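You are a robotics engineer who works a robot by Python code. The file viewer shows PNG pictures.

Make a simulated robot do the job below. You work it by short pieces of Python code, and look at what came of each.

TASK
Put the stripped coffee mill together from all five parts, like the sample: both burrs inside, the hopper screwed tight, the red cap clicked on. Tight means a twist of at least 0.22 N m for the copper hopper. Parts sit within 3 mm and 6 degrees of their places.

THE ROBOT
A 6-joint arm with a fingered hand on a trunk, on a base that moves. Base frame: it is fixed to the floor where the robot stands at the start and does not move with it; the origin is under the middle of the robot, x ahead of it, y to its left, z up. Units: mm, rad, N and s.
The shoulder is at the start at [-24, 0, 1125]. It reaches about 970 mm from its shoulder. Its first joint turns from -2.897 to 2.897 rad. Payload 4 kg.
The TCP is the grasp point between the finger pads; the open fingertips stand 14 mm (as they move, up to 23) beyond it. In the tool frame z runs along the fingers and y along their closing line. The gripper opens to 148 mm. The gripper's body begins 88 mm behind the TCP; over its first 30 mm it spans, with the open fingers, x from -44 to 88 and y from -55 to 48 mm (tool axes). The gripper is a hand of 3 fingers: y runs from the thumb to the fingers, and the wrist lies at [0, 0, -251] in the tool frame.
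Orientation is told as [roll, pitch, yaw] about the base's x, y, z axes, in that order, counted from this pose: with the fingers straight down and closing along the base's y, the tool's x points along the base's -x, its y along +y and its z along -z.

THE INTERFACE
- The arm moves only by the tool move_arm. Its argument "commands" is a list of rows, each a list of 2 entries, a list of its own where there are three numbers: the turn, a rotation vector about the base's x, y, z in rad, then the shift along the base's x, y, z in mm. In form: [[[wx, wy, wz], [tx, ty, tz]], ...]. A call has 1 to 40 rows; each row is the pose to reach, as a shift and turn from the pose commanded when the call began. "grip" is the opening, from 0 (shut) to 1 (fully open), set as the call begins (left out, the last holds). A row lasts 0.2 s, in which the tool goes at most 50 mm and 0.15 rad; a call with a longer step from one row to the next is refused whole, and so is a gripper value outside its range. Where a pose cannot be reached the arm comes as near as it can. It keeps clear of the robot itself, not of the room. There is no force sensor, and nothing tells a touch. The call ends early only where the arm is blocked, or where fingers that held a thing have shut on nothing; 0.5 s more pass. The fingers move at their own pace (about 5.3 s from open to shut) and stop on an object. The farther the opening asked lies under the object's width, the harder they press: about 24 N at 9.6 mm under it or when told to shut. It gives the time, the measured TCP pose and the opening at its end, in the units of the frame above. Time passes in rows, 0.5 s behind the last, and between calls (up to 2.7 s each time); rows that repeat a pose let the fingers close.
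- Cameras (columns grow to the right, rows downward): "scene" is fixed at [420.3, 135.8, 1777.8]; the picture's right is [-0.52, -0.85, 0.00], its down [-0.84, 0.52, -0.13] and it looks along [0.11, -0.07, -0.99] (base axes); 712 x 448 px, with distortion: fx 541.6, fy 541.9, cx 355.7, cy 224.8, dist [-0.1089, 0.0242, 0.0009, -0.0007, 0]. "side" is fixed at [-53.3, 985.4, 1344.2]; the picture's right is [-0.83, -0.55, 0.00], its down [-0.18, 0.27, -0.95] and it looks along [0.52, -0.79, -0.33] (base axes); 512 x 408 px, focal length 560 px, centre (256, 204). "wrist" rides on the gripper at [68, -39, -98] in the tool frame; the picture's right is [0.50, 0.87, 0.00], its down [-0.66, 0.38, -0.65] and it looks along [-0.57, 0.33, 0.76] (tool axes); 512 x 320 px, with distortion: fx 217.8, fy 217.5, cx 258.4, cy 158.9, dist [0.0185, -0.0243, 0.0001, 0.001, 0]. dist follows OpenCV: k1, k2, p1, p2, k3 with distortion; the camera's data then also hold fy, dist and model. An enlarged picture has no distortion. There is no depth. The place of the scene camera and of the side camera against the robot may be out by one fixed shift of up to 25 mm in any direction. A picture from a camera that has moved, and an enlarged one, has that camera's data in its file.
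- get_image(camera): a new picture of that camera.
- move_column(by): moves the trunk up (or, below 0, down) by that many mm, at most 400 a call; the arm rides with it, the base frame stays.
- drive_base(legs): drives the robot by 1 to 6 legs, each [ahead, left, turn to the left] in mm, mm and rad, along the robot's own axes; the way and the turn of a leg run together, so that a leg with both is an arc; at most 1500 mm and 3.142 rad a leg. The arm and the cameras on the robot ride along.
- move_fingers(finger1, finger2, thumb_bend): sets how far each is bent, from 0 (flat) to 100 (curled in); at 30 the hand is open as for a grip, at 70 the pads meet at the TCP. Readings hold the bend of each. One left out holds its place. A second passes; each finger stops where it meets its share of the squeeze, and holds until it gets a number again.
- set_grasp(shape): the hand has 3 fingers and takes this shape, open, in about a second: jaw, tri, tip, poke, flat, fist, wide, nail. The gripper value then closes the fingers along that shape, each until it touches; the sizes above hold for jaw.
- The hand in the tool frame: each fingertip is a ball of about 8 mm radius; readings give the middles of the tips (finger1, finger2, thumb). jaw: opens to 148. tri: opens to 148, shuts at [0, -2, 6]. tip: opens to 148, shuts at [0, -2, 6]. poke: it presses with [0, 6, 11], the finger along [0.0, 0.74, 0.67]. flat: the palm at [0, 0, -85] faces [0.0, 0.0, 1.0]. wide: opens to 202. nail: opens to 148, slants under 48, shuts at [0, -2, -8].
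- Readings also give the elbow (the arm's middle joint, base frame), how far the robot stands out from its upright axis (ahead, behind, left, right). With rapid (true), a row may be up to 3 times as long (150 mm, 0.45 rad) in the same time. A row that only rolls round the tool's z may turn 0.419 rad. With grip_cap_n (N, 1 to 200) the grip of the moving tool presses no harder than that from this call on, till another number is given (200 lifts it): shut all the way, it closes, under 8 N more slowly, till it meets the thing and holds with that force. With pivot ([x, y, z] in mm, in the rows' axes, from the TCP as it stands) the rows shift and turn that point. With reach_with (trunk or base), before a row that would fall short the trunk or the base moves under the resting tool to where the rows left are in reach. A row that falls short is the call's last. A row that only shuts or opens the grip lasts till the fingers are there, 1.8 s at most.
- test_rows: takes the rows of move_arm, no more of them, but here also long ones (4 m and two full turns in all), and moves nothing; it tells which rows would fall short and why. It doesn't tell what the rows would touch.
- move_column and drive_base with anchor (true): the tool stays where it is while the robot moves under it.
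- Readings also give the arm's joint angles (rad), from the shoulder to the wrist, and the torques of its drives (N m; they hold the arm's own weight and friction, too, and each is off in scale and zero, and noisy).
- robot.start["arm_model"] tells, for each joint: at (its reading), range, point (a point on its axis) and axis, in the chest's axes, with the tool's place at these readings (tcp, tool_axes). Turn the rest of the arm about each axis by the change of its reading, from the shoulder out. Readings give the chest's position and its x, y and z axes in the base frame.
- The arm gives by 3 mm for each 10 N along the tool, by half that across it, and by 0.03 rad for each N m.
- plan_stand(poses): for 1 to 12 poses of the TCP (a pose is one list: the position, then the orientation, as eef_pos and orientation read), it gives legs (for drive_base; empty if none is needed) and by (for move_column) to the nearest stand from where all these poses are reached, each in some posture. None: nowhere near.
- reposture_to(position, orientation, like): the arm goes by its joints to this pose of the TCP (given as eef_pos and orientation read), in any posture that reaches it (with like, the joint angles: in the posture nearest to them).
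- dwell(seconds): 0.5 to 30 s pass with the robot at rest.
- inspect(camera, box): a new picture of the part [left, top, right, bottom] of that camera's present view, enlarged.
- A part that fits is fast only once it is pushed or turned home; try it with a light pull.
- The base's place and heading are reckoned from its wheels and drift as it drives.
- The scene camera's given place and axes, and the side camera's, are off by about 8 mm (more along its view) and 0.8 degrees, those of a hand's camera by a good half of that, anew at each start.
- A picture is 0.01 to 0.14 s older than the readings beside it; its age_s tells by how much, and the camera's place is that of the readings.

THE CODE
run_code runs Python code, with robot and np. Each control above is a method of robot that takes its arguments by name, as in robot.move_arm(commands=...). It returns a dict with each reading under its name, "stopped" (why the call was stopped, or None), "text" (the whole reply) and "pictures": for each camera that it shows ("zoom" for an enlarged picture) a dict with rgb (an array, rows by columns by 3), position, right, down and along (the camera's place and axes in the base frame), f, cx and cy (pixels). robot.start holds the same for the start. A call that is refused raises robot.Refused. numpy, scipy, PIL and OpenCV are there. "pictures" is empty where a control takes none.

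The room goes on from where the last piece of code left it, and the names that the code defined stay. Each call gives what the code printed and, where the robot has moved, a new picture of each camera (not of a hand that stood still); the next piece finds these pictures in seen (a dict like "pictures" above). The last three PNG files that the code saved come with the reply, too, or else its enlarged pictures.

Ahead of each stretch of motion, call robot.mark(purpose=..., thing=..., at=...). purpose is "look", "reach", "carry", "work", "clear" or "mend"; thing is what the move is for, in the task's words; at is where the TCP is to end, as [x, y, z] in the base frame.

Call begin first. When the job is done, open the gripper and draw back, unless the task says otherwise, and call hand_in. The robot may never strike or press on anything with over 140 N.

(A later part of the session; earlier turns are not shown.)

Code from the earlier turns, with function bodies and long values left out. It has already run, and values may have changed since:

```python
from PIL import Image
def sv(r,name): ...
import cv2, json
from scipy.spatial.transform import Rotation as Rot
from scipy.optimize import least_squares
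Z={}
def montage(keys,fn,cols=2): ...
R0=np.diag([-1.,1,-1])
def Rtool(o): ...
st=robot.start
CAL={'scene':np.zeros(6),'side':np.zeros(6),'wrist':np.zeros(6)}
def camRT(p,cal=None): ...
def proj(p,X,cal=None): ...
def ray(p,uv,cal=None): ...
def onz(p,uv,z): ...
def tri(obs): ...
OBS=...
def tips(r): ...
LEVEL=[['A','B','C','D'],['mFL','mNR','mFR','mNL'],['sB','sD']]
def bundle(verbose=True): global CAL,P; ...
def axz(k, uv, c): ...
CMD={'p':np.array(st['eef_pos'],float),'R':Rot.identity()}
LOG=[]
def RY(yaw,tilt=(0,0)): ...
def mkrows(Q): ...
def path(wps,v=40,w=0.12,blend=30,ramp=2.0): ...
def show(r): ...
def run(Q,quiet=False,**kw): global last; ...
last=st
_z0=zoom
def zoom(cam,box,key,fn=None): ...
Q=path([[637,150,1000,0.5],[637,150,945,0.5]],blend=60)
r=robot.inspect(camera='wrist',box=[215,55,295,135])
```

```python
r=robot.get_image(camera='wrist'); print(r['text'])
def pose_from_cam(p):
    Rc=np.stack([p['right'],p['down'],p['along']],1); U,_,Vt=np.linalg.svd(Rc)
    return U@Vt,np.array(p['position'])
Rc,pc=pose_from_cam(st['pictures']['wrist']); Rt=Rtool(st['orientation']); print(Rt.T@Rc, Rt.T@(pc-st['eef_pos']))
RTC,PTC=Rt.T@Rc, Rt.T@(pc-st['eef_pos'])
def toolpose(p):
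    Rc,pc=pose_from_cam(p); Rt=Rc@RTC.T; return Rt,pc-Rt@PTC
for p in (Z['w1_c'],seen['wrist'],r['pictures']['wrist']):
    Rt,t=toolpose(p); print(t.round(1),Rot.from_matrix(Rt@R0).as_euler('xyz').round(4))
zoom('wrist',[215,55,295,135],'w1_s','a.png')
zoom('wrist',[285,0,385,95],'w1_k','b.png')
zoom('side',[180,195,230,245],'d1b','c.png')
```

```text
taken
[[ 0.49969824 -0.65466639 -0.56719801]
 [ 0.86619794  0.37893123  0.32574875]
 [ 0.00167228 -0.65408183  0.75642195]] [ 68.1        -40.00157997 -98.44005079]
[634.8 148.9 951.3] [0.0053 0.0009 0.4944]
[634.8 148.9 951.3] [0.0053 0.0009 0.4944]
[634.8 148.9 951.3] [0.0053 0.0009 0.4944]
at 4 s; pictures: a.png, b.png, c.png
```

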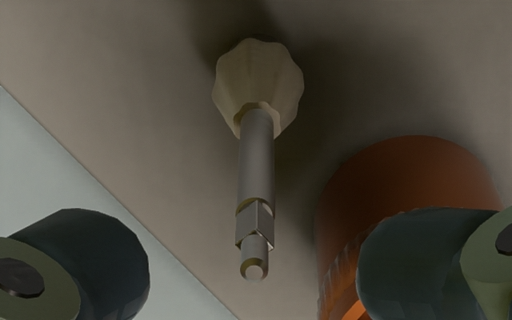

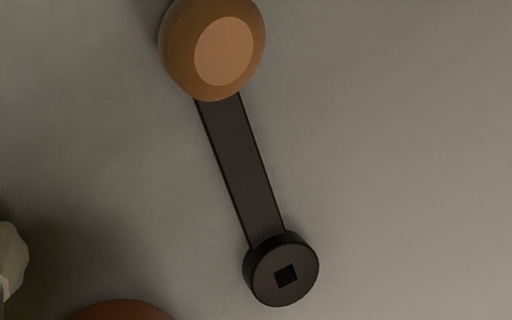

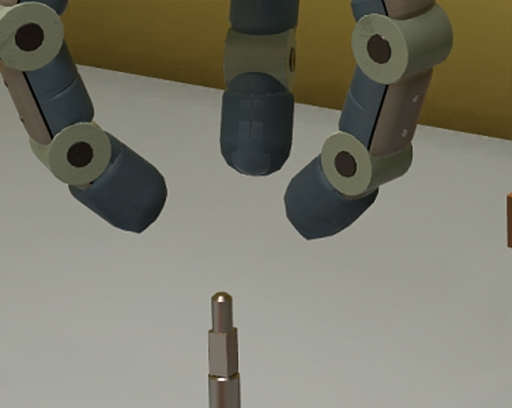

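```python
# stations: robot rest poses, each with own small pose error
STN={0:toolpose(Z['w_box']),1:toolpose(Z['w1_c'])}
for k in Z: Z[k]['stn']=1 if k.startswith(('w1','d1')) else 0
DS={0:np.zeros(6),1:np.zeros(6)}
CUR=[1]
def stpose(s,ds=None):
    ds=ds or DS; Rt,t=STN[s]; d=ds.get(s,np.zeros(6)); return Rot.from_rotvec(d[3:]).as_matrix()@Rt,t+d[:3]
def camRT(p,cal=None):
    cal=cal or CAL; c=cal[p['cam']]
    if p['cam']=='wrist':
        Rt,t=stpose(p['stn'],cal.get('ds')); R=Rt@RTC; pos=t+Rt@PTC
    else:
        if '_R' not in p: p['_R']=pose_from_cam(p)
        R,pos=p['_R']
    return R@Rot.from_rotvec(c[3:]).as_matrix(),pos+R@c[:3]
def station():
    s=max(STN)+1; STN[s]=toolpose(robot.get_image(camera='wrist')['pictures']['wrist']); CUR[0]=s
    Rt,t=STN[s]; print('station',s,t.round(1),Rot.from_matrix(Rt@R0).as_euler('xyz').round(4),'minus cmd',(t-CMD['q'][:3]).round(1)); return s
def zoom(cam,box,key,fn=None):
    p=_z0(cam,box,key,fn); p['stn']=CUR[0]; return p
OBS['shaft']+= [('w1_s',(254,273)),('d1b',(221,294))]
OBS['knob']+= [('w1_k',(224,51))]
OBS['hub']+= [('w1_k',(285,276))]
OBS['hop']+= [('w1_c',(362,211))]
OBS['mFR']+= [('w1_full',(182.5,66))]
f0=np.array([[71,41,6],[-71,41,6],[0,-82,6.]]); f1=np.array([[22.9,13.2,5.3],[-22.9,13.2,5.3],[0,-26.4,5.3]])
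TOOLOBS=[(f0[1],'s_hand',(186,107),1.5),(f0[0],'s_hand',(380,393),1.5),(f0[1],'d_hand',(72,320),1.),(f0[0],'d_hand',(342,351),1.),(f0[2],'d_hand',(285,300),1.),
 (f1[0],'w1_c',(345,155),1.),(f1[1],'w1_c',(249,282),1.),(f1[2],'w1_c',(149,152),1.),
 (f1[0],'d1b',(318,205),1.),(f1[1],'d1b',(133,198),1.),(f1[2],'d1b',(256,143),1.)]
def bundle(verbose=True):
    global CAL,P,DS
    names=list(OBS); X0=np.array([tri(OBS[n]) for n in names]); cams=['scene','side','wrist']
    S=sorted({Z[k]['stn'] for n in names for k,_ in OBS[n] if Z[k]['cam']=='wrist'}|{Z[k]['stn'] for _,k,_,_ in TOOLOBS}); o=18+6*len(S)
    def un(x):
        cal={c:x[6*i:6*i+6] for i,c in enumerate(cams)}; cal['ds']={s:x[18+6*i:24+6*i] for i,s in enumerate(S)}
        return cal,dict(zip(names,x[o:].reshape(-1,3)))
    def f(x):
        cal,X=un(x); r=[]
        for n in names:
            for k,uv in OBS[n]:
                p=Z[k]; d=np.linalg.norm(X[n]-p['position']); s=max(0.8,0.2*p['f']/d)
                r+=list((proj(p,X[n],cal)-uv)/s)
        for xt,k,uv,s in TOOLOBS:
            p=Z[k]; Rt,t=stpose(p['stn'],cal['ds']); Xk=t+Rt@xt; d=np.linalg.norm(Xk-p['position'])
            r+=list((proj(p,Xk,cal)-uv)*d/p['f']/s)
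        for L in LEVEL:
            z=np.array([X[n][2] for n in L]); r+=list((z-z.mean())/0.1)
        for c in cams:
            s=(15,0.014) if c!='wrist' else (4,0.008)
            r+=list(cal[c][:3]/s[0])+list(cal[c][3:]/s[1])
        for s in S: r+=list(cal['ds'][s][:3]/0.7)+list(cal['ds'][s][3:]/0.003)
        return np.array(r)
    x0=np.concatenate([CAL[c] for c in cams]+[DS.get(s,np.zeros(6)) for s in S]+[X0.ravel()])
    s=least_squares(f,x0,x_scale=np.concatenate([[1,1,1,1e-3,1e-3,1e-3]*(3+len(S)),np.ones(X0.size)]))
    cal,P=un(s.x); DS=cal.pop('ds'); CAL=cal
    sd=np.sqrt(np.diag(np.linalg.inv(s.jac.T@s.jac)))
    print('cost',s.cost,len(s.fun))
    if verbose:
        for i,c in enumerate(cams): print(c,CAL[c].round(4),sd[6*i:6*i+6].round(4))
        for k in DS: print(k,DS[k].round(4))
        for i,n in enumerate(names): print(n,P[n].round(1),sd[o+3*i:o+3+3*i].round(1),[tuple((proj(k,P[n])-uv).round(1).tolist()) for k,uv in OBS[n]])
        for xt,k,uv,s_ in TOOLOBS:
            Rt,t=stpose(Z[k]['stn']); print(k,(proj(k,t+Rt@xt)-uv).round(1),end='; ')
OBS['col']=[('z4',(363,225)),('z5',(259.5,149)),('z6',(246,200))]
bundle()
```

```text
cost 16.680658744192286 172
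scene [10.29   -3.2618  2.0348 -0.0205 -0.0172  0.001 ] [2.4478 2.9785 1.9018 0.0036 0.0027 0.0025]
side [ 6.78   -0.2692  4.5618  0.0014 -0.0057 -0.0047] [3.4884 2.6395 2.7996 0.0022 0.0029 0.0016]
wrist [ 3.4354  2.4387 -4.1283  0.0035 -0.0023  0.0001] [0.6604 0.6176 0.7617 0.0027 0.003  0.0032]
0 [ 0.193   0.3604  0.3306 -0.0003 -0.0001 -0.0004]
1 [-0.1856 -0.3249 -0.3129 -0.0005  0.0003  0.0004]
A [ 672.6 -115.2  892.4] [1.1 1.  0.8] [(0.2, 0.4), (-0.3, -0.3), (-0.2, 0.1)]
B [ 554.  -130.   892.4] [0.9 0.9 0.8] [(0.0, -0.0), (-0.2, -0.3), (0.2, -0.3)]
C [538.5 -12.4 892.4] [0.8 0.8 0.8] [(-0.1, -0.3), (-0.1, -0.0), (0.3, -0.5)]
D [657.1   3.2 892.4] [0.9 0.9 0.8] [(0.0, -0.2), (0.1, 0.2), (0.2, 0.1)]
screw [595.8   9.9 806.3] [1. 1. 1.] [(0.1, 0.1), (-0.1, -0.0)]
mFL [664.7 397.6 806.2] [1.3 1.3 1. ] [(-0.2, 0.2), (0.3, 0.8), (-0.6, 0.1)]
mNR [489.   62.7 806.2] [0.9 0.9 1. ] [(0.4, -0.5), (0.0, 0.3), (0.6, 0.4)]
mFR [704.7  91.1 806.2] [1.2 1.  1. ] [(-0.5, 0.7), (-0.2, -0.0), (-0.7, -0.4)]
mNL [448.2 367.7 806.1] [1.2 1.3 1. ] [(0.1, 0.6), (-0.2, -0.7)]
shaft [637.5 152.1 915.8] [0.8 0.8 0.8] [(-0.5, 0.1), (-0.0, 0.0), (0.6, 0.2), (-0.5, -0.4), (0.2, -0.0)]
knob [558.6 132.9 845.7] [0.8 0.9 0.9] [(0.2, 0.2), (0.7, -0.3), (-0.4, -0.3), (-0.0, 0.5)]
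hop [623.8 217.5 879.8] [0.9 1.  0.9] [(0.2, -0.9), (-0.3, -0.1), (0.2, -0.8), (0.6, 0.2)]
ring [600.3 296.  837.6] [1.  1.1 1. ] [(0.3, -0.0), (-0.2, 0.1), (0.2, 0.2)]
hub [559.4 208.7 819.4] [0.9 1.  1. ] [(-0.3, -0.2), (0.0, 0.2), (0.0, 0.3), (0.1, -0.4)]
cap [521.  335.4 825.9] [1.1 1.2 1.1] [(-0.1, -0.0), (0.1, 0.0)]
scap [ 885.3  184.7 1046.8] [1.4 1.3 1.2] [(0.1, 0.0), (-0.2, -0.1)]
sknob [ 856.   114.9 1055.1] [1.3 1.2 1.2] [(-0.1, -0.0), (0.2, 0.1)]
sD [936.1 252.  942.9] [1.5 1.4 1.3] [(0.1, 0.0), (-0.2, -0.1)]
col [605.2 -63.5 911.1] [0.8 0.8 0.8] [(-0.3, 0.2), (0.4, 0.2), (-0.4, 0.4)]
s_hand [4.8 2.4]; s_hand [0.  0.5]; d_hand [0.6 0.6]; d_hand [-1.2  0.8]; d_hand [ 0.2 -0. ]; w1_c [-0.4  2.3]; w1_c [-0.2 -3.5]; w1_c [0.4 5.4]; d1b [-1.3 -2.7]; d1b [ 1.3 -2.4]; d1b [-1.   2.7];
at 4 s; pictures: none, as the robot has not moved
```

```python
robot.mark(purpose='reach',thing='cone burr with its shaft',at=[637.5,152,876])
r=run(path([[639.5,153.3,920,0.5],[639.5,153.3,875,0.5]],v=20),grip=0.16)
```

```text
cmd [639.5 153.3 875.    0.5   0.    0. ]
{'stopped': None, 'clock': 5.2, 'eef_pos': [638.6, 152.5, 876.8], 'orientation': [0.005, 0.001, 0.494], 'width': 22.7, 'bend': [63.0, 63.0, 64.0], 'fingertips': [[16.7, 9.9, 6.0], [-17.4, 10.5, 6.5], [0.2, -18.9, 5.6]], 'joint angles': [-0.227, 1.002, 0.0, 0.909, -0.03, 1.101, -1.827], 'joint torques': [-2.3, -25.2, 1.02, -8.11, 0.06, 0.03, -0.07]}
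at 5 s; pictures: scene, wrist, side
```

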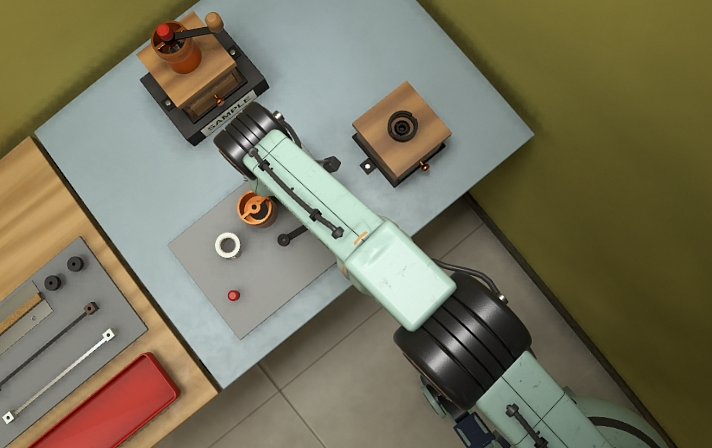

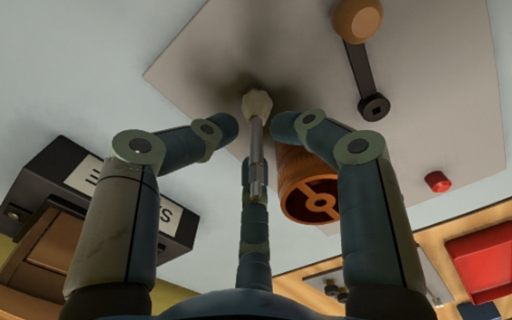

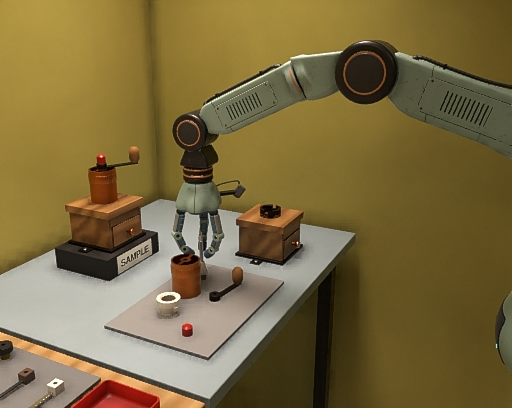

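```python
station()
def circ(c,r,z=None,n=72):
    a=np.linspace(0,2*np.pi,n+1); return np.stack([c[0]+r*np.cos(a),c[1]+r*np.sin(a),np.full(n+1,c[2] if z is None else z)],1)
def over(k,curves=(),pts=(),fn='a.png',gain=1.0,up=1):
    im=np.clip((Z[k]['rgb']/255.)**(1/gain)*255,0,255).astype(np.uint8)
    if up!=1: im=cv2.resize(im,None,fx=up,fy=up,interpolation=cv2.INTER_CUBIC)
    im=np.ascontiguousarray(im)
    for c in curves:
        for u in proj(k,c): 
            if np.all(np.abs(u)<5000): cv2.circle(im,tuple(np.round(((u+0.5)*up-0.5)*16).astype(int).tolist()),10,(0,255,0),-1,cv2.LINE_AA,4)
    for X in pts:
        u=(proj(k,X)+0.5)*up-0.5; cv2.drawMarker(im,tuple(np.round(u).astype(int).tolist()),(255,0,255),cv2.MARKER_CROSS,9,1)
    Image.fromarray(im).save(fn)
def tipsw():
    Rt,t=stpose(CUR[0]); return t+np.array(last['fingertips'])@Rt.T
zoom('wrist',[205,105,305,195],'w2'); zoom('side',[178,228,230,280],'d2')
T=tipsw(); ax=np.array([[*P['shaft'][:2],z] for z in range(806,917,5)])
over('w2',[ax],list(T)+[T.mean(0)],'a.png',1.4); over('d2',[ax],list(T)+[T.mean(0)],'b.png',1.2)
print(T.mean(0))
```

```text
station 2 [638.3 153.8 876.1] [0.006  0.0005 0.495 ] minus cmd [-1.2  0.5  1.1]
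[638.19028742 154.3958025  870.03804024]
at 5 s; pictures: a.png, b.png
```

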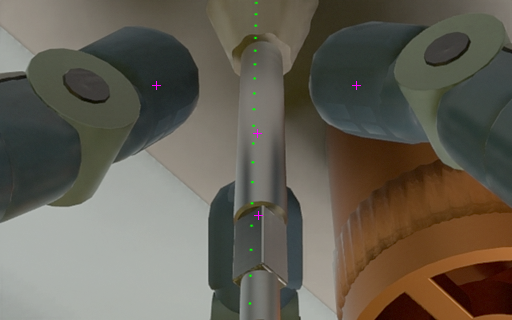

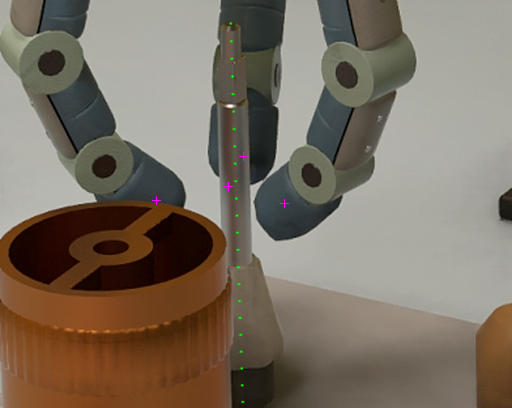

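```python
q=np.array([638.1,152.1,875,0.5,0,0])
r=run([q]*4,grip=0.0,grip_cap_n=15)
station()
zoom('wrist',[205,105,305,195],'w3'); zoom('side',[178,228,230,280],'d3')
T=tipsw()
over('w3',[ax],list(T)+[T.mean(0)],'a.png',1.4); over('d3',[ax],list(T)+[T.mean(0)],'b.png',1.2)
print(r['text'])
```

```text
cmd [638.1 152.1 875.    0.5   0.    0. ]
{'stopped': None, 'clock': 6.5, 'eef_pos': [637.3, 150.3, 877.2], 'orientation': [0.005, 0.001, 0.494], 'width': 3.7, 'bend': [70.0, 70.0, 69.0], 'fingertips': [[8.2, 4.1, 5.8], [-8.3, 3.9, 6.8], [0.3, -8.2, 5.6]], 'joint angles': [-0.223, 0.997, 0.0, 0.92, -0.03, 1.096, -1.829], 'joint torques': [-1.99, -24.75, 1.06, -8.52, 0.05, 0.0, -0.09]}
station 3 [637.6 150.  876.3] [0.0053 0.001  0.4944] minus cmd [-0.5 -2.1  1.3]
clock: 6.5
eef_pos: [637.3, 150.3, 877.2]
orientation: [0.005, 0.001, 0.494]
width: 3.7
shape: jaw
bend: [70.0, 70.0, 69.0]
fingertips: [[8.2, 4.1, 5.8], [-8.3, 3.9, 6.8], [0.3, -8.2, 5.6]]
joint angles: [-0.223, 0.997, 0.0, 0.92, -0.03, 1.096, -1.829]
joint torques: [-1.99, -24.75, 1.06, -8.52, 0.05, 0.0, -0.09]
elbow: [321.0, 74.9, 1249.5]
joints allow a turn about the tool's z of: [4.712, -1.047]
trunk travel left (down, up): [-275.0, 42.0]
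robot x, y, heading: [1.0, -0.5, 0.004]
stands out: [688.0, 278.0, 353.0, 260.0]
chest position: [-53.5, 0.7, 1129.5]
chest axes: [[0.9912, 0.0, -0.1325], [0.0, 1.0, 0.0], [0.1325, 0.0, 0.9912]]
at 6 s; pictures: scene, wrist, side, a.png, b.png
```

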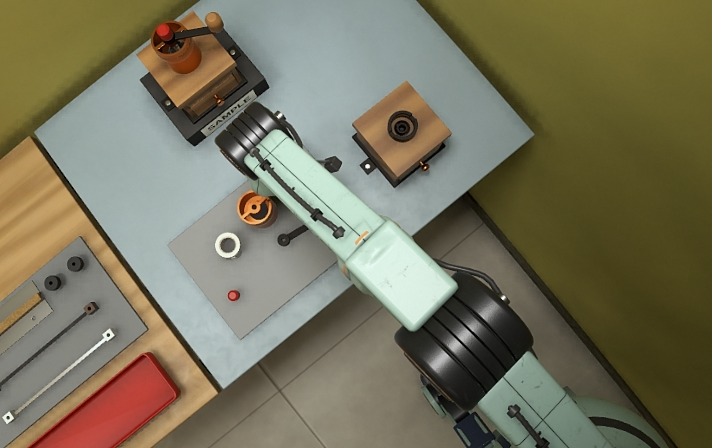

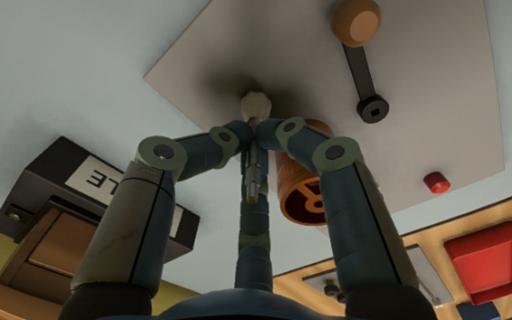

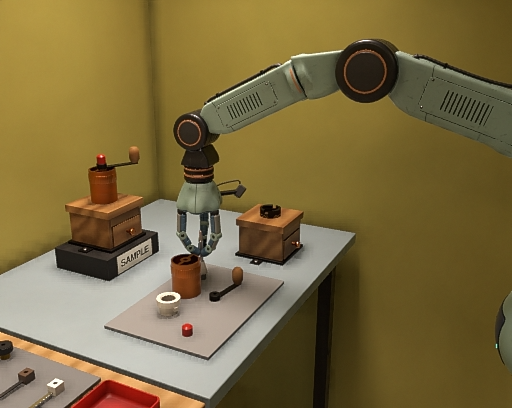

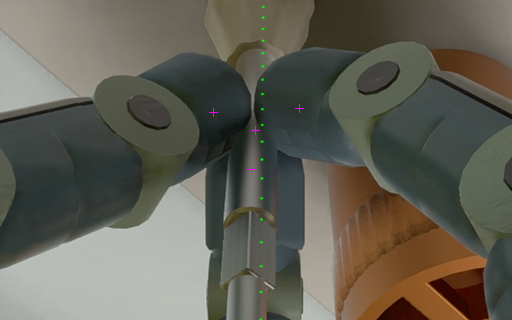

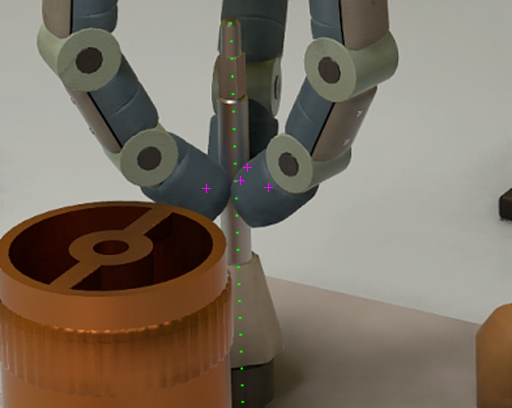

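```python
robot.mark(purpose='carry',thing='cone burr with its shaft',at=[605,-63.5,950])
r=run(path([[638.1,152.6,910,0.5]],v=10,ramp=1.5))
station()
zoom('wrist',[205,95,305,205],'w4','a.png'); zoom('side',[178,208,230,284],'d4','b.png')
```

```text
cmd [638.1 152.6 910.    0.5   0.    0. ]
{'stopped': None, 'clock': 8.0, 'eef_pos': [638.1, 151.8, 910.8], 'orientation': [0.005, 0.001, 0.496], 'width': 3.6, 'bend': [70.0, 70.0, 69.0], 'fingertips': [[8.2, 4.1, 5.8], [-8.3, 3.9, 6.8], [0.3, -8.2, 5.6]], 'joint angles': [-0.229, 0.953, 0.0, 0.909, -0.03, 1.152, -1.827], 'joint torques': [-2.07, -24.57, 1.14, -8.75, -0.01, 0.09, -0.09]}
station 4 [637.  153.  909.5] [ 0.0042 -0.0007  0.4938] minus cmd [-1.1  0.4 -0.5]
at 8 s; pictures: scene, wrist, side, a.png, b.png
```

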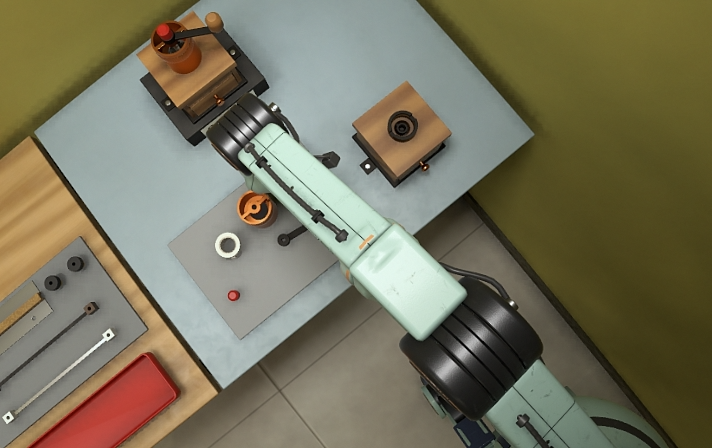

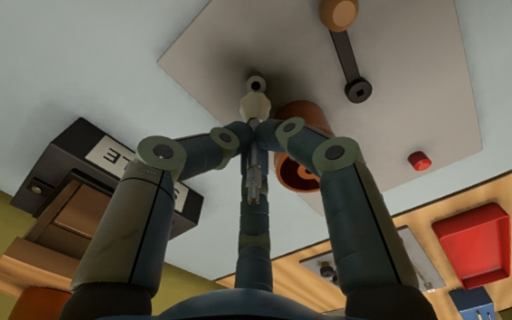

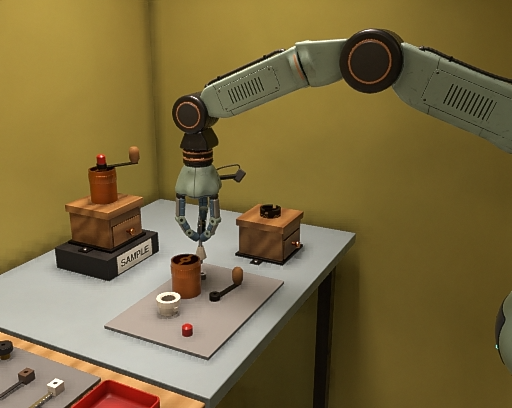

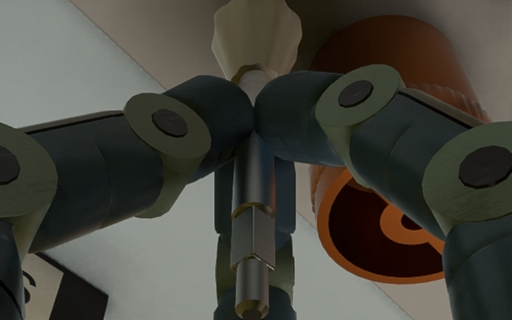

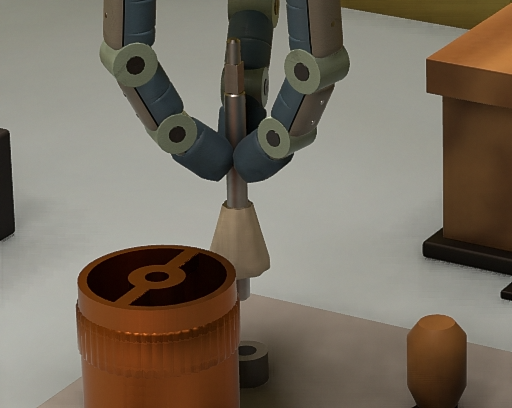

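```python
zoom('wrist',[310,0,450,180],'w4_k')
r=run(path([[638,152.6,1015,0.5],[606,-63.5,1015,0.5],[606,-63.5,986,0.5]],v=35,blend=45))
station()
zoom('wrist',[110,0,400,190],'w5_b','a.png'); zoom('wrist',[205,55,305,135],'w5','b.png'); zoom('side',[240,140,300,222],'d5','c.png')
print(axz('z4',(356,253),P['col']),axz('z4',(352,270),P['col']),axz('z4',(356,255),P['col']))
```

```text
cmd [606.  -63.5 986.    0.5   0.    0. ]
{'stopped': None, 'clock': 10.8, 'eef_pos': [606.4, -65.1, 986.8], 'orientation': [0.005, 0.001, 0.496], 'width': 3.6, 'bend': [70.0, 70.0, 69.0], 'fingertips': [[8.2, 4.1, 5.8], [-8.3, 3.9, 6.8], [0.3, -8.2, 5.6]], 'joint angles': [0.106, 0.705, 0.0, 1.162, 0.019, 1.143, -2.178], 'joint torques': [-1.43, -22.64, 0.95, -8.57, -0.01, -0.1, -0.04]}
station 5 [605.3 -63.1 985.6] [0.0053 0.0003 0.4956] minus cmd [-0.7  0.4 -0.4]
(np.float64(893.0), 0.0) (np.float64(881.6), 0.0) (np.float64(891.7), 0.1)
at 11 s; pictures: scene, wrist, side, a.png, b.png, c.png
```

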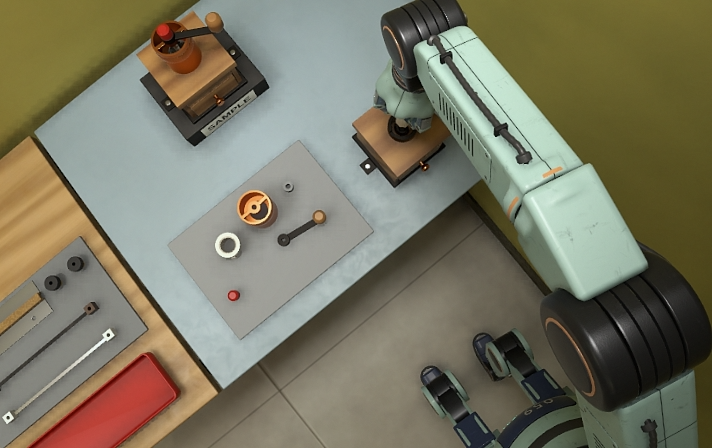

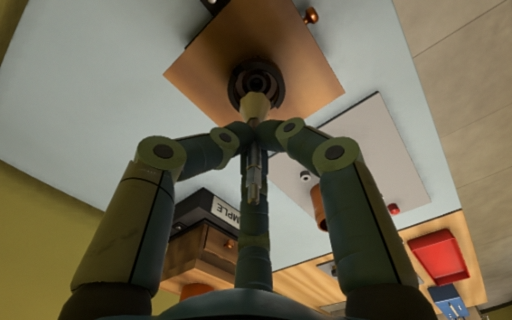

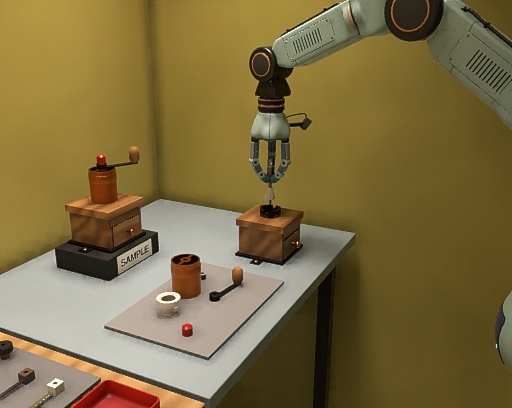

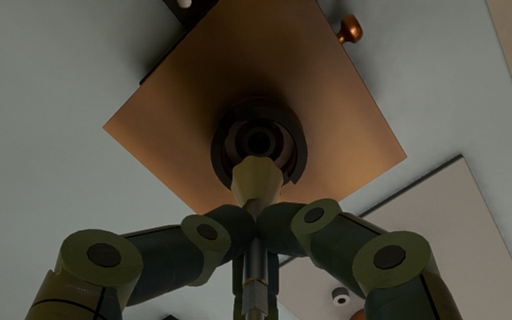

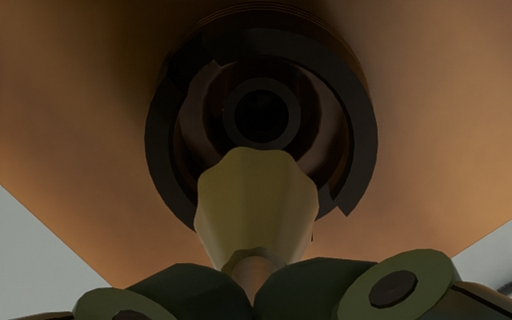

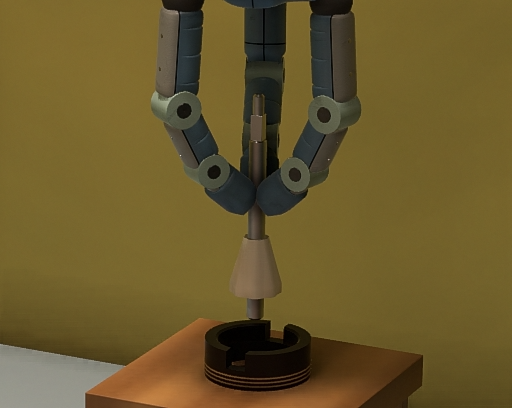

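```python
OBS['A']+=[('w5_b',(103,127))]; OBS['C']+=[('w5_b',(407,157))]; OBS['mNR']+=[('w5_b',(463,157))]
OBS['bear']=[('z4',(356,253)),('w5',(261.5,116))]
bundle(False)
for n in ['A','C','col','bear','ring','hop','hub','cap','mNR']: print(n,P[n].round(1))
print(DS, CAL)
def axis(c,z0,z1,step=4): return np.array([[c[0],c[1],z] for z in np.arange(z0,z1,step)])
c=P['col']
zoom('side',[250,180,290,220],'d5b'); zoom('scene',[372,95,432,150],'s5')
cs=[circ(c,25),axis(c,880,1030)]
over('w5',cs+[circ(c,9,893,24)],[],'a.png',2.0,2); over('d5b',cs,[],'b.png',1.5,2); over('s5',cs,[],'c.png',1.8)
```

```text
cost 18.65854047612836 188
A [ 671.8 -115.2  892. ]
C [538.  -12.4 892. ]
col [604.7 -63.5 910.7]
bear [604.9 -63.7 891.9]
ring [600.  295.9 837.4]
hop [623.4 217.5 879.5]
hub [559.  208.7 819.2]
cap [520.7 335.4 825.7]
mNR [488.5  62.8 805.9]
{0: array([-0.05554148,  0.44179933,  0.09775441, -0.00010945,  0.00059017, -0.00040564]), 1: array([-0.52580534, -0.4235014 , -0.64018893, -0.00030474,  0.00060262,  0.00018564]), 5: array([ 0.58467755,  0.01738776,  0.56030158, -0.00001644, -0.000839  , -0.00009106])} {'scene': array([10.26875278, -4.13914194,  2.42662728, -0.0219149 , -0.01693427,  0.00178317]), 'side': array([ 5.74424696, -0.66379561,  4.79957517,  0.00078584, -0.0045697 , -0.0049646 ]), 'wrist': array([ 3.37429608,  2.55181604, -4.18798201,  0.00395027, -0.00226179,  0.00100643])}
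at 11 s; pictures: a.png, b.png, c.png
```

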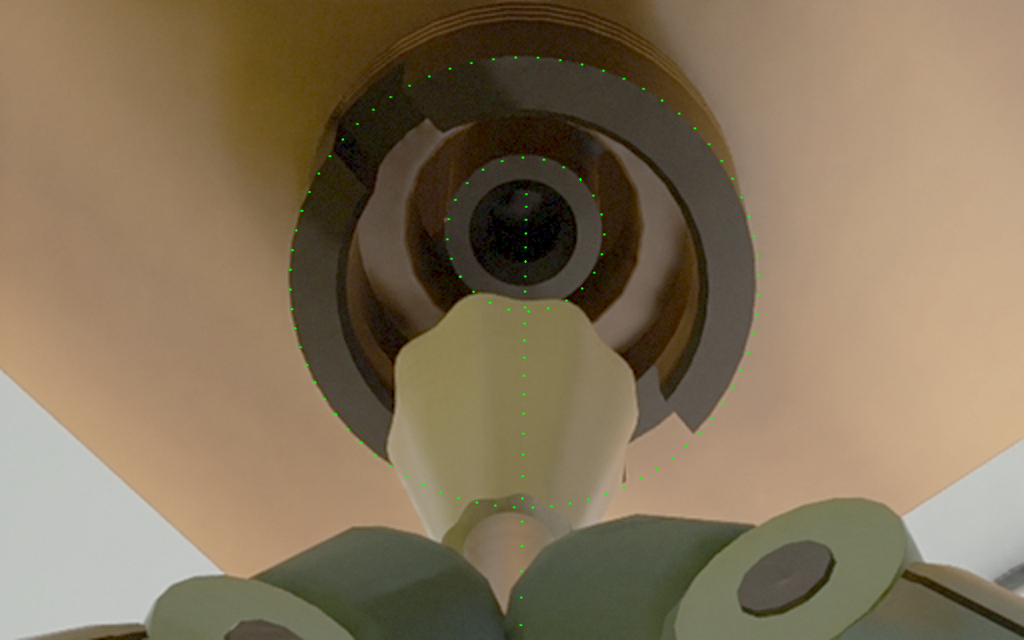

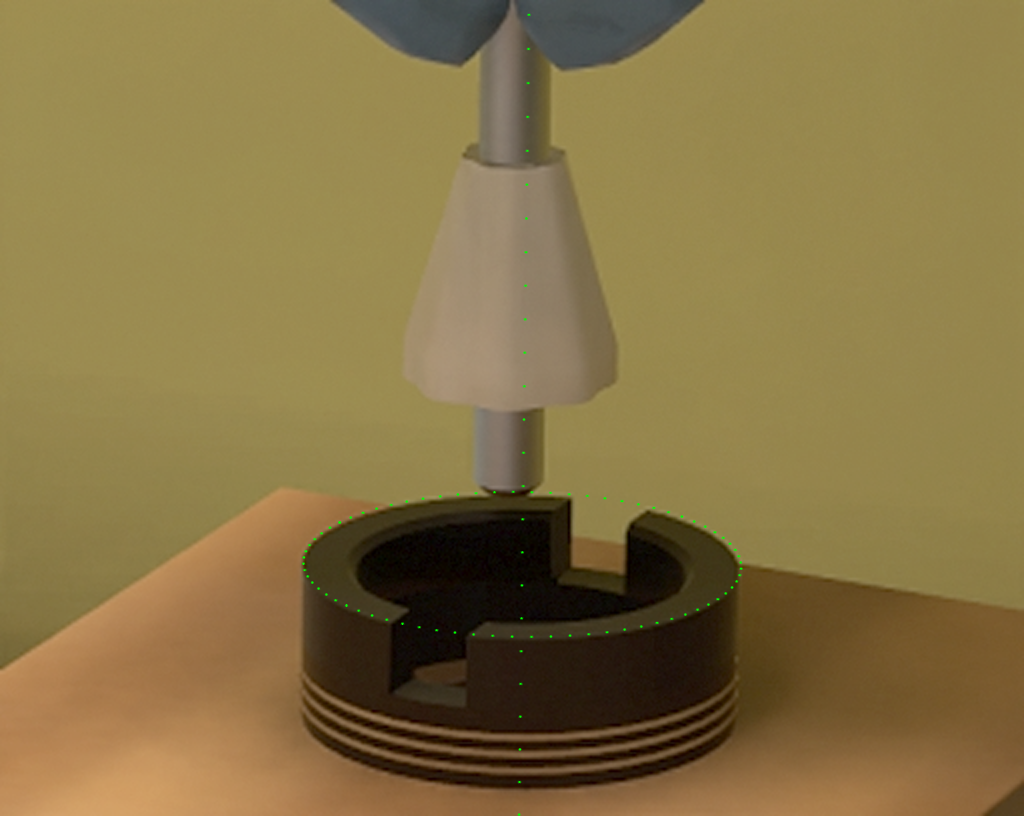

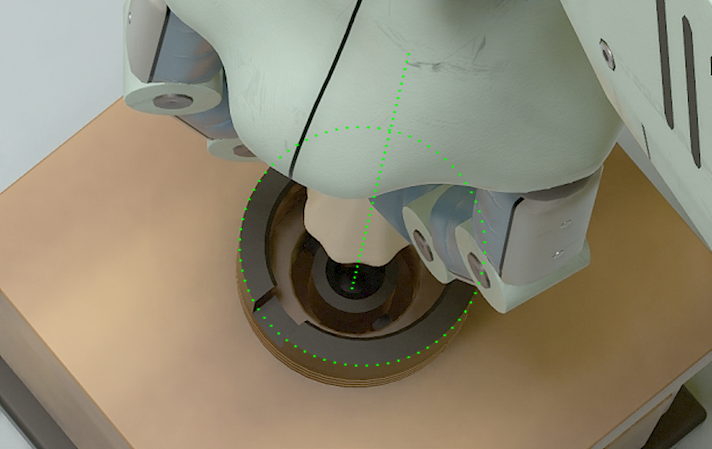

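```python
print(axz('d5b',(254.5,244),P['col']),axz('d5',(258,93),P['col']))
robot.mark(purpose='carry',thing='cone burr with its shaft',at=[604.7,-63.6,949])
r=run(path([[604.7,-64.1,975,0.5],[604.7,-64.1,948.5,0.5]],v=6,ramp=1.5))
station()
zoom('wrist',[205,80,305,210],'w6'); zoom('side',[240,160,300,222],'d6'); zoom('scene',[372,95,432,150],'s6')
over('w6',cs,[],'a.png',2.0,2); over('d6',cs,[],'b.png',1.5,2); over('s6',cs,[],'c.png',1.8)
```

```text
(np.float64(919.6), 1.5) (np.float64(1027.8), 1.5)
cmd [604.7 -64.1 948.5   0.5   0.    0. ]
{'stopped': None, 'clock': 12.7, 'eef_pos': [603.8, -65.0, 948.1], 'orientation': [0.005, 0.001, 0.496], 'width': 3.6, 'bend': [70.0, 70.0, 69.0], 'fingertips': [[8.2, 4.1, 5.8], [-8.3, 3.9, 6.8], [0.3, -8.2, 5.6]], 'joint angles': [0.106, 0.745, 0.0, 1.204, 0.019, 1.061, -2.182], 'joint torques': [-1.13, -22.75, 1.1, -8.39, 0.08, -0.06, -0.09]}
station 6 [603.6 -64.4 948.1] [0.0054 0.0007 0.4957] minus cmd [-1.1 -0.3 -0.4]
at 13 s; pictures: scene, wrist, side, a.png, b.png, c.png
```

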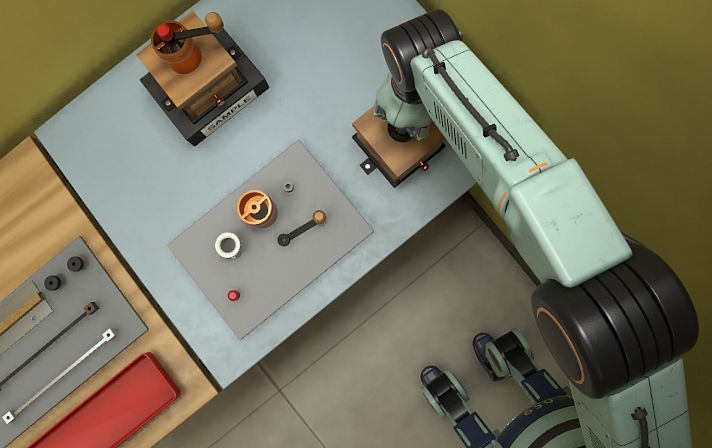

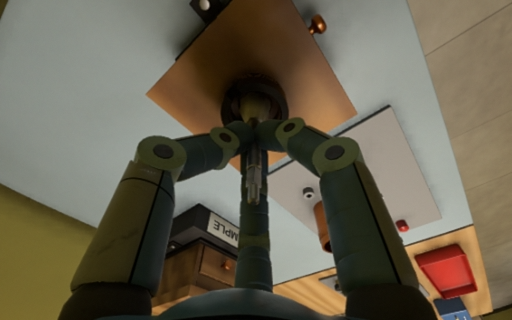

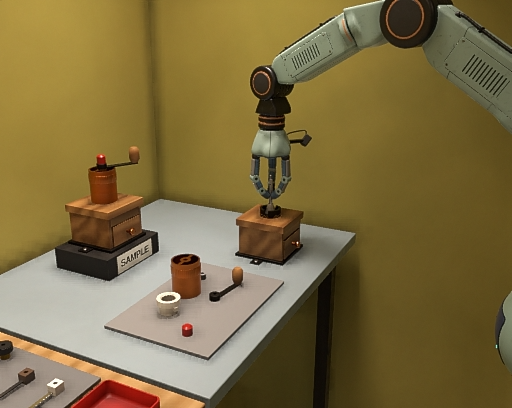

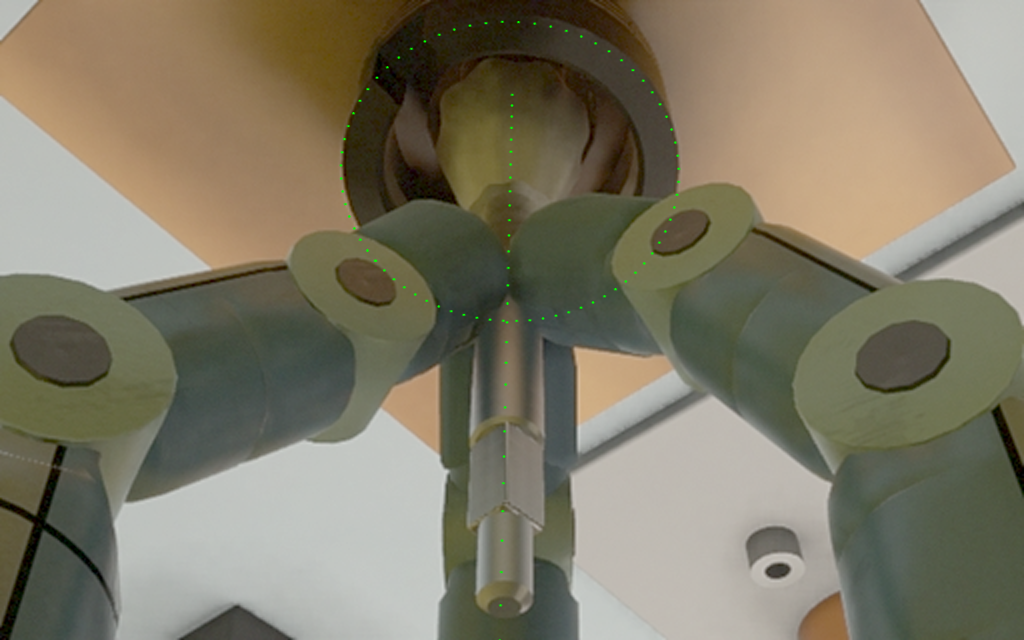

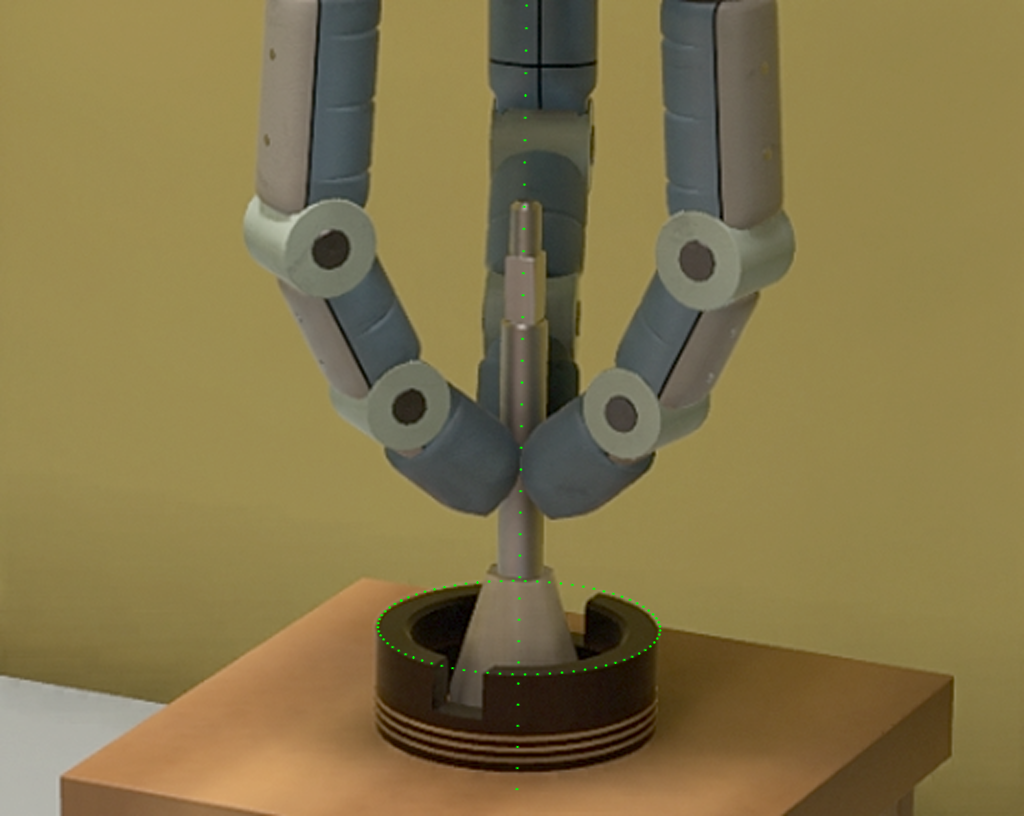

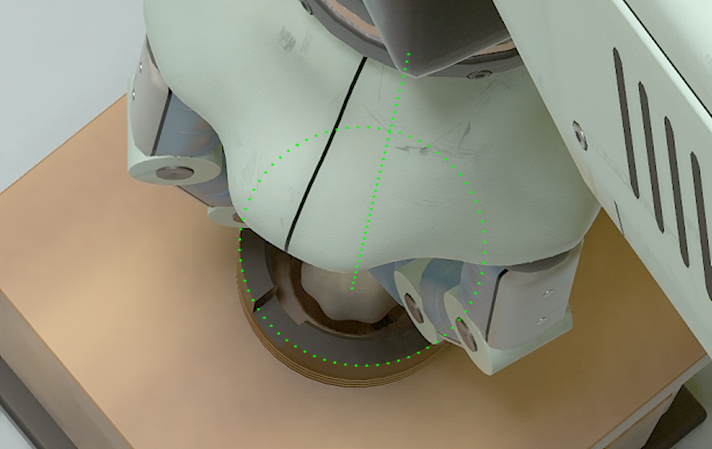

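```python
print(axz('d6',(262.5,101),P['col']))
def pol(X,c): d=X-c; return round(float(np.hypot(d[0],d[1])),1),round(float(np.degrees(np.arctan2(d[1],d[0]))),1)
for uv in [(447,124),(481,163),(243,290),(277,329)]: print('slot',pol(onz('z4',uv,c[2]),c))
for a,b in ['AD','BC','BA','CD']: print(pol(P[b],P[a]))
rg=P['ring']
for o in [[('z7',(376,378)),('z8',(307,238))],[('z7',(420,358)),('z8',(338,225))]]:
    X=tri(o); print(X.round(1),pol(X,rg),[ (proj(k,X)-uv).round(1) for k,uv in o])
def lugbox(cn,az,r0,r1,w,z0,z1):
    u=np.array([np.cos(az),np.sin(az),0]); v=np.array([-u[1],u[0],0]); o=np.array([cn[0],cn[1],0]); out=[]
    for s in (1,-1):
        C=[o+s*r*u+b*v+[0,0,z] for r,b,z in [(r0,-w/2,z1),(r1,-w/2,z1),(r1,w/2,z1),(r0,w/2,z1),(r1,w/2,z1),(r1,w/2,z0),(r1,-w/2,z0),(r1,-w/2,z1)]]
        for a,b in zip(C[:-1],C[1:]): out+=list(np.linspace(a,b,7))
    return np.array(out)
cr=[circ(rg,22),lugbox(rg,np.radians(171.5),18,23,8,817,824)]
over('z7',cr,[],'a.png',1,2); over('z8',cr,[],'b.png',1,2)
```

```text
(np.float64(988.7), 0.3)
slot (24.9, -71.1)
slot (25.0, -93.6)
slot (25.4, 87.2)
slot (25.3, 109.2)
(119.3, 97.3)
(118.5, 97.4)
(119.3, 7.1)
(119.5, 7.5)
[577.2 303.8 825.9] (24.2, 161.0) [array([0.3, 0.1]), array([-0.3, -0.1])]
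[576.4 296.3 825.3] (23.7, 178.9) [array([0.3, 0.1]), array([-0.2, -0. ])]
at 13 s; pictures: a.png, b.png
```

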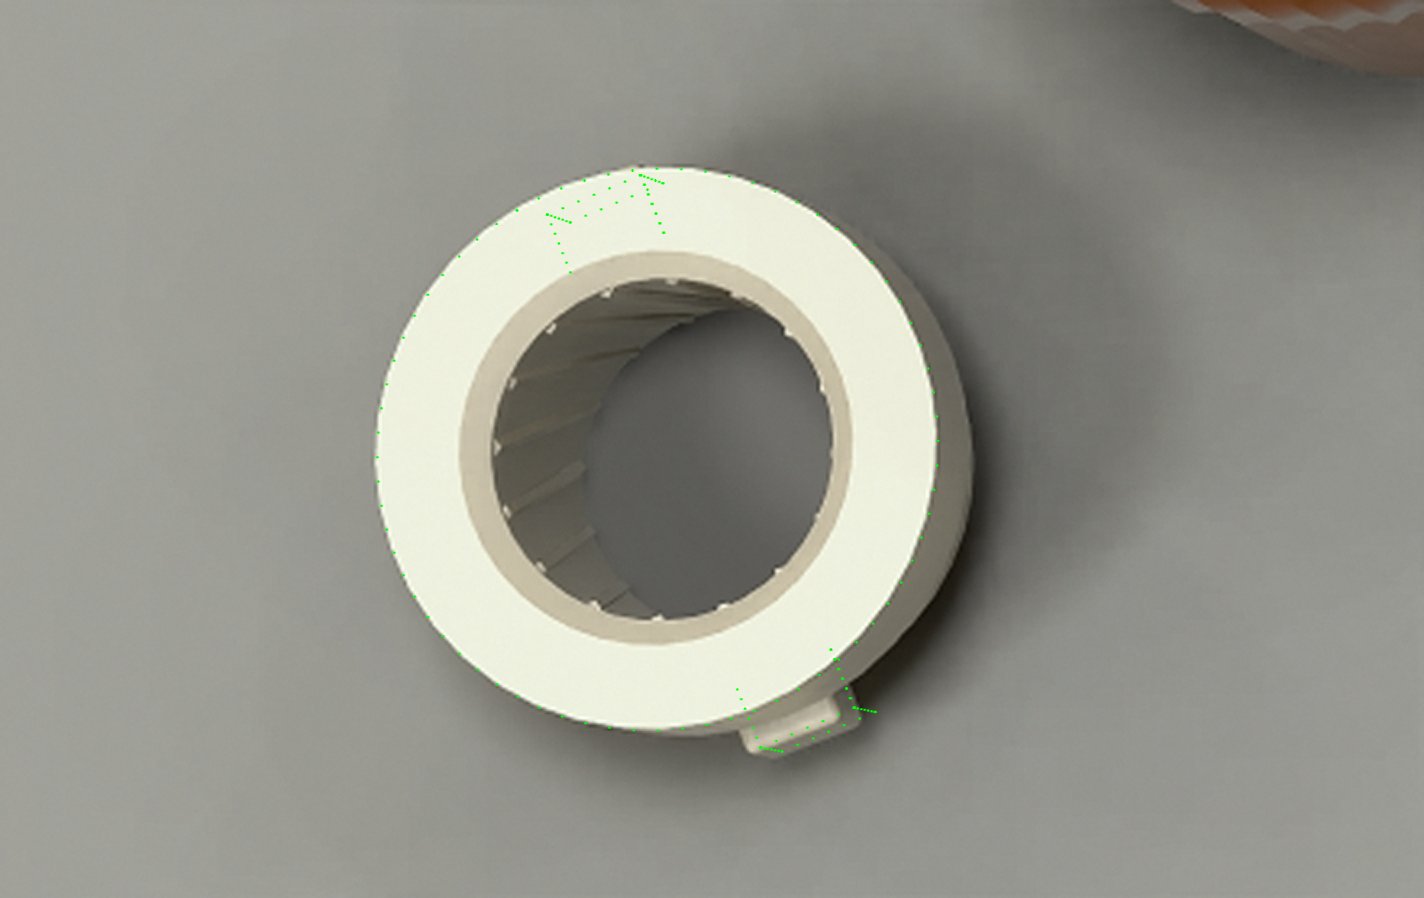

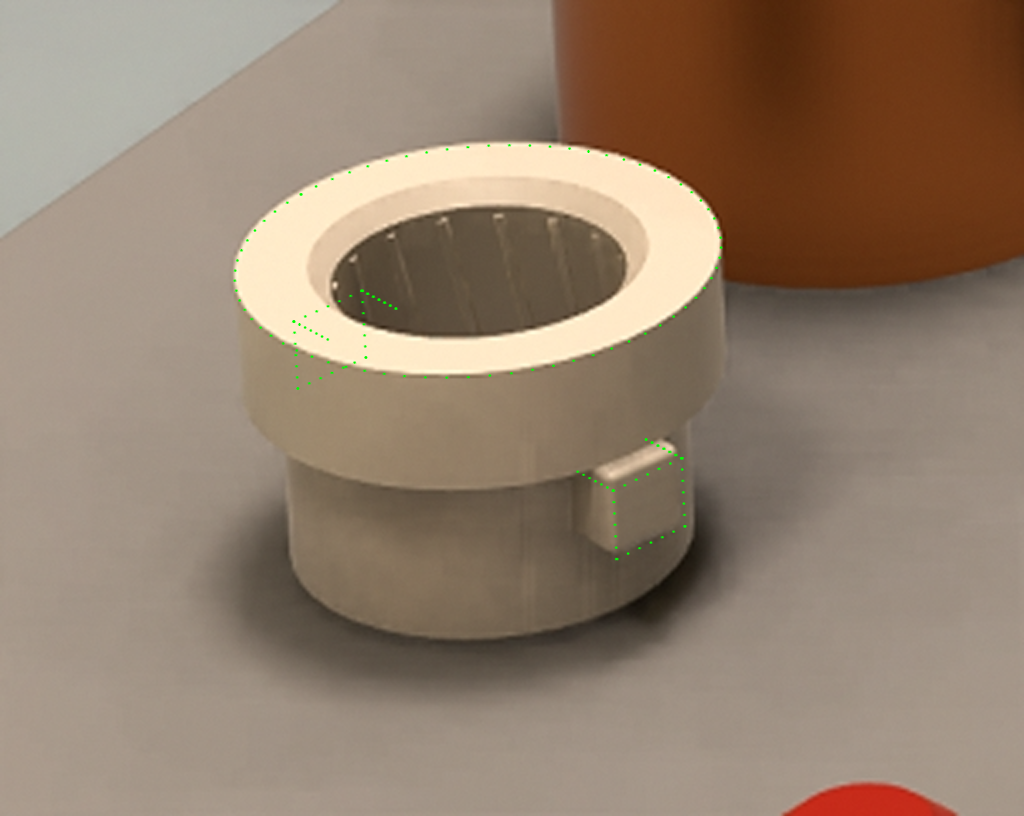

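```python
robot.mark(purpose='clear',thing='cone burr with its shaft',at=[605,-64,1020])
q=CMD['q'].copy(); q[2]-=0.5; q[0]+=0.2
r=run([q],grip=0.17,quiet=True)
robot.mark(purpose='reach',thing='ring burr',at=[600,296,839])
Q=path([[605,-64,1045,0.5],[601,296.3,960,1.7],[601,296.3,865,1.7]],v=40,w=0.14,blend=40)
print(len(Q))
r=run(Q,grip=0.42)
station()
zoom('wrist',[185,60,325,180],'w7'); zoom('side',[135,260,200,322],'d7'); zoom('side',[240,160,300,222],'d7m'); zoom('scene',[372,95,432,150],'s7m')
T=tipsw()
cr=[circ(rg,22),lugbox(rg,np.radians(170),18,23.5,8,818,826),axis(rg,806,880)]
over('w7',cr,list(T)+[T.mean(0)],'a.png',1.3,2); over('d7',cr,list(T)+[T.mean(0)],'b.png',1,2); over('s7m',cs,[],'c.png',1.5)
```

```text
16
cmd [601.  296.3 865.    1.7   0.    0. ]
{'stopped': None, 'clock': 17.5, 'eef_pos': [598.2, 296.4, 865.0], 'orientation': [0.0, 0.002, 1.7], 'width': 61.9, 'bend': [53.0, 53.0, 53.0], 'fingertips': [[33.0, 19.8, 5.9], [-33.8, 19.0, 5.5], [0.9, -39.9, 6.2]], 'joint angles': [-0.449, 1.072, 0.0, 0.819, -0.066, 1.133, -2.798], 'joint torques': [-3.13, -25.6, 1.09, -8.14, 0.07, -0.07, -0.03]}
station 7 [598.5 296.3 863.7] [0.0012 0.0021 1.7005] minus cmd [-2.5  0.  -1.3]
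at 17 s; pictures: scene, wrist, side, a.png, b.png, c.png
```

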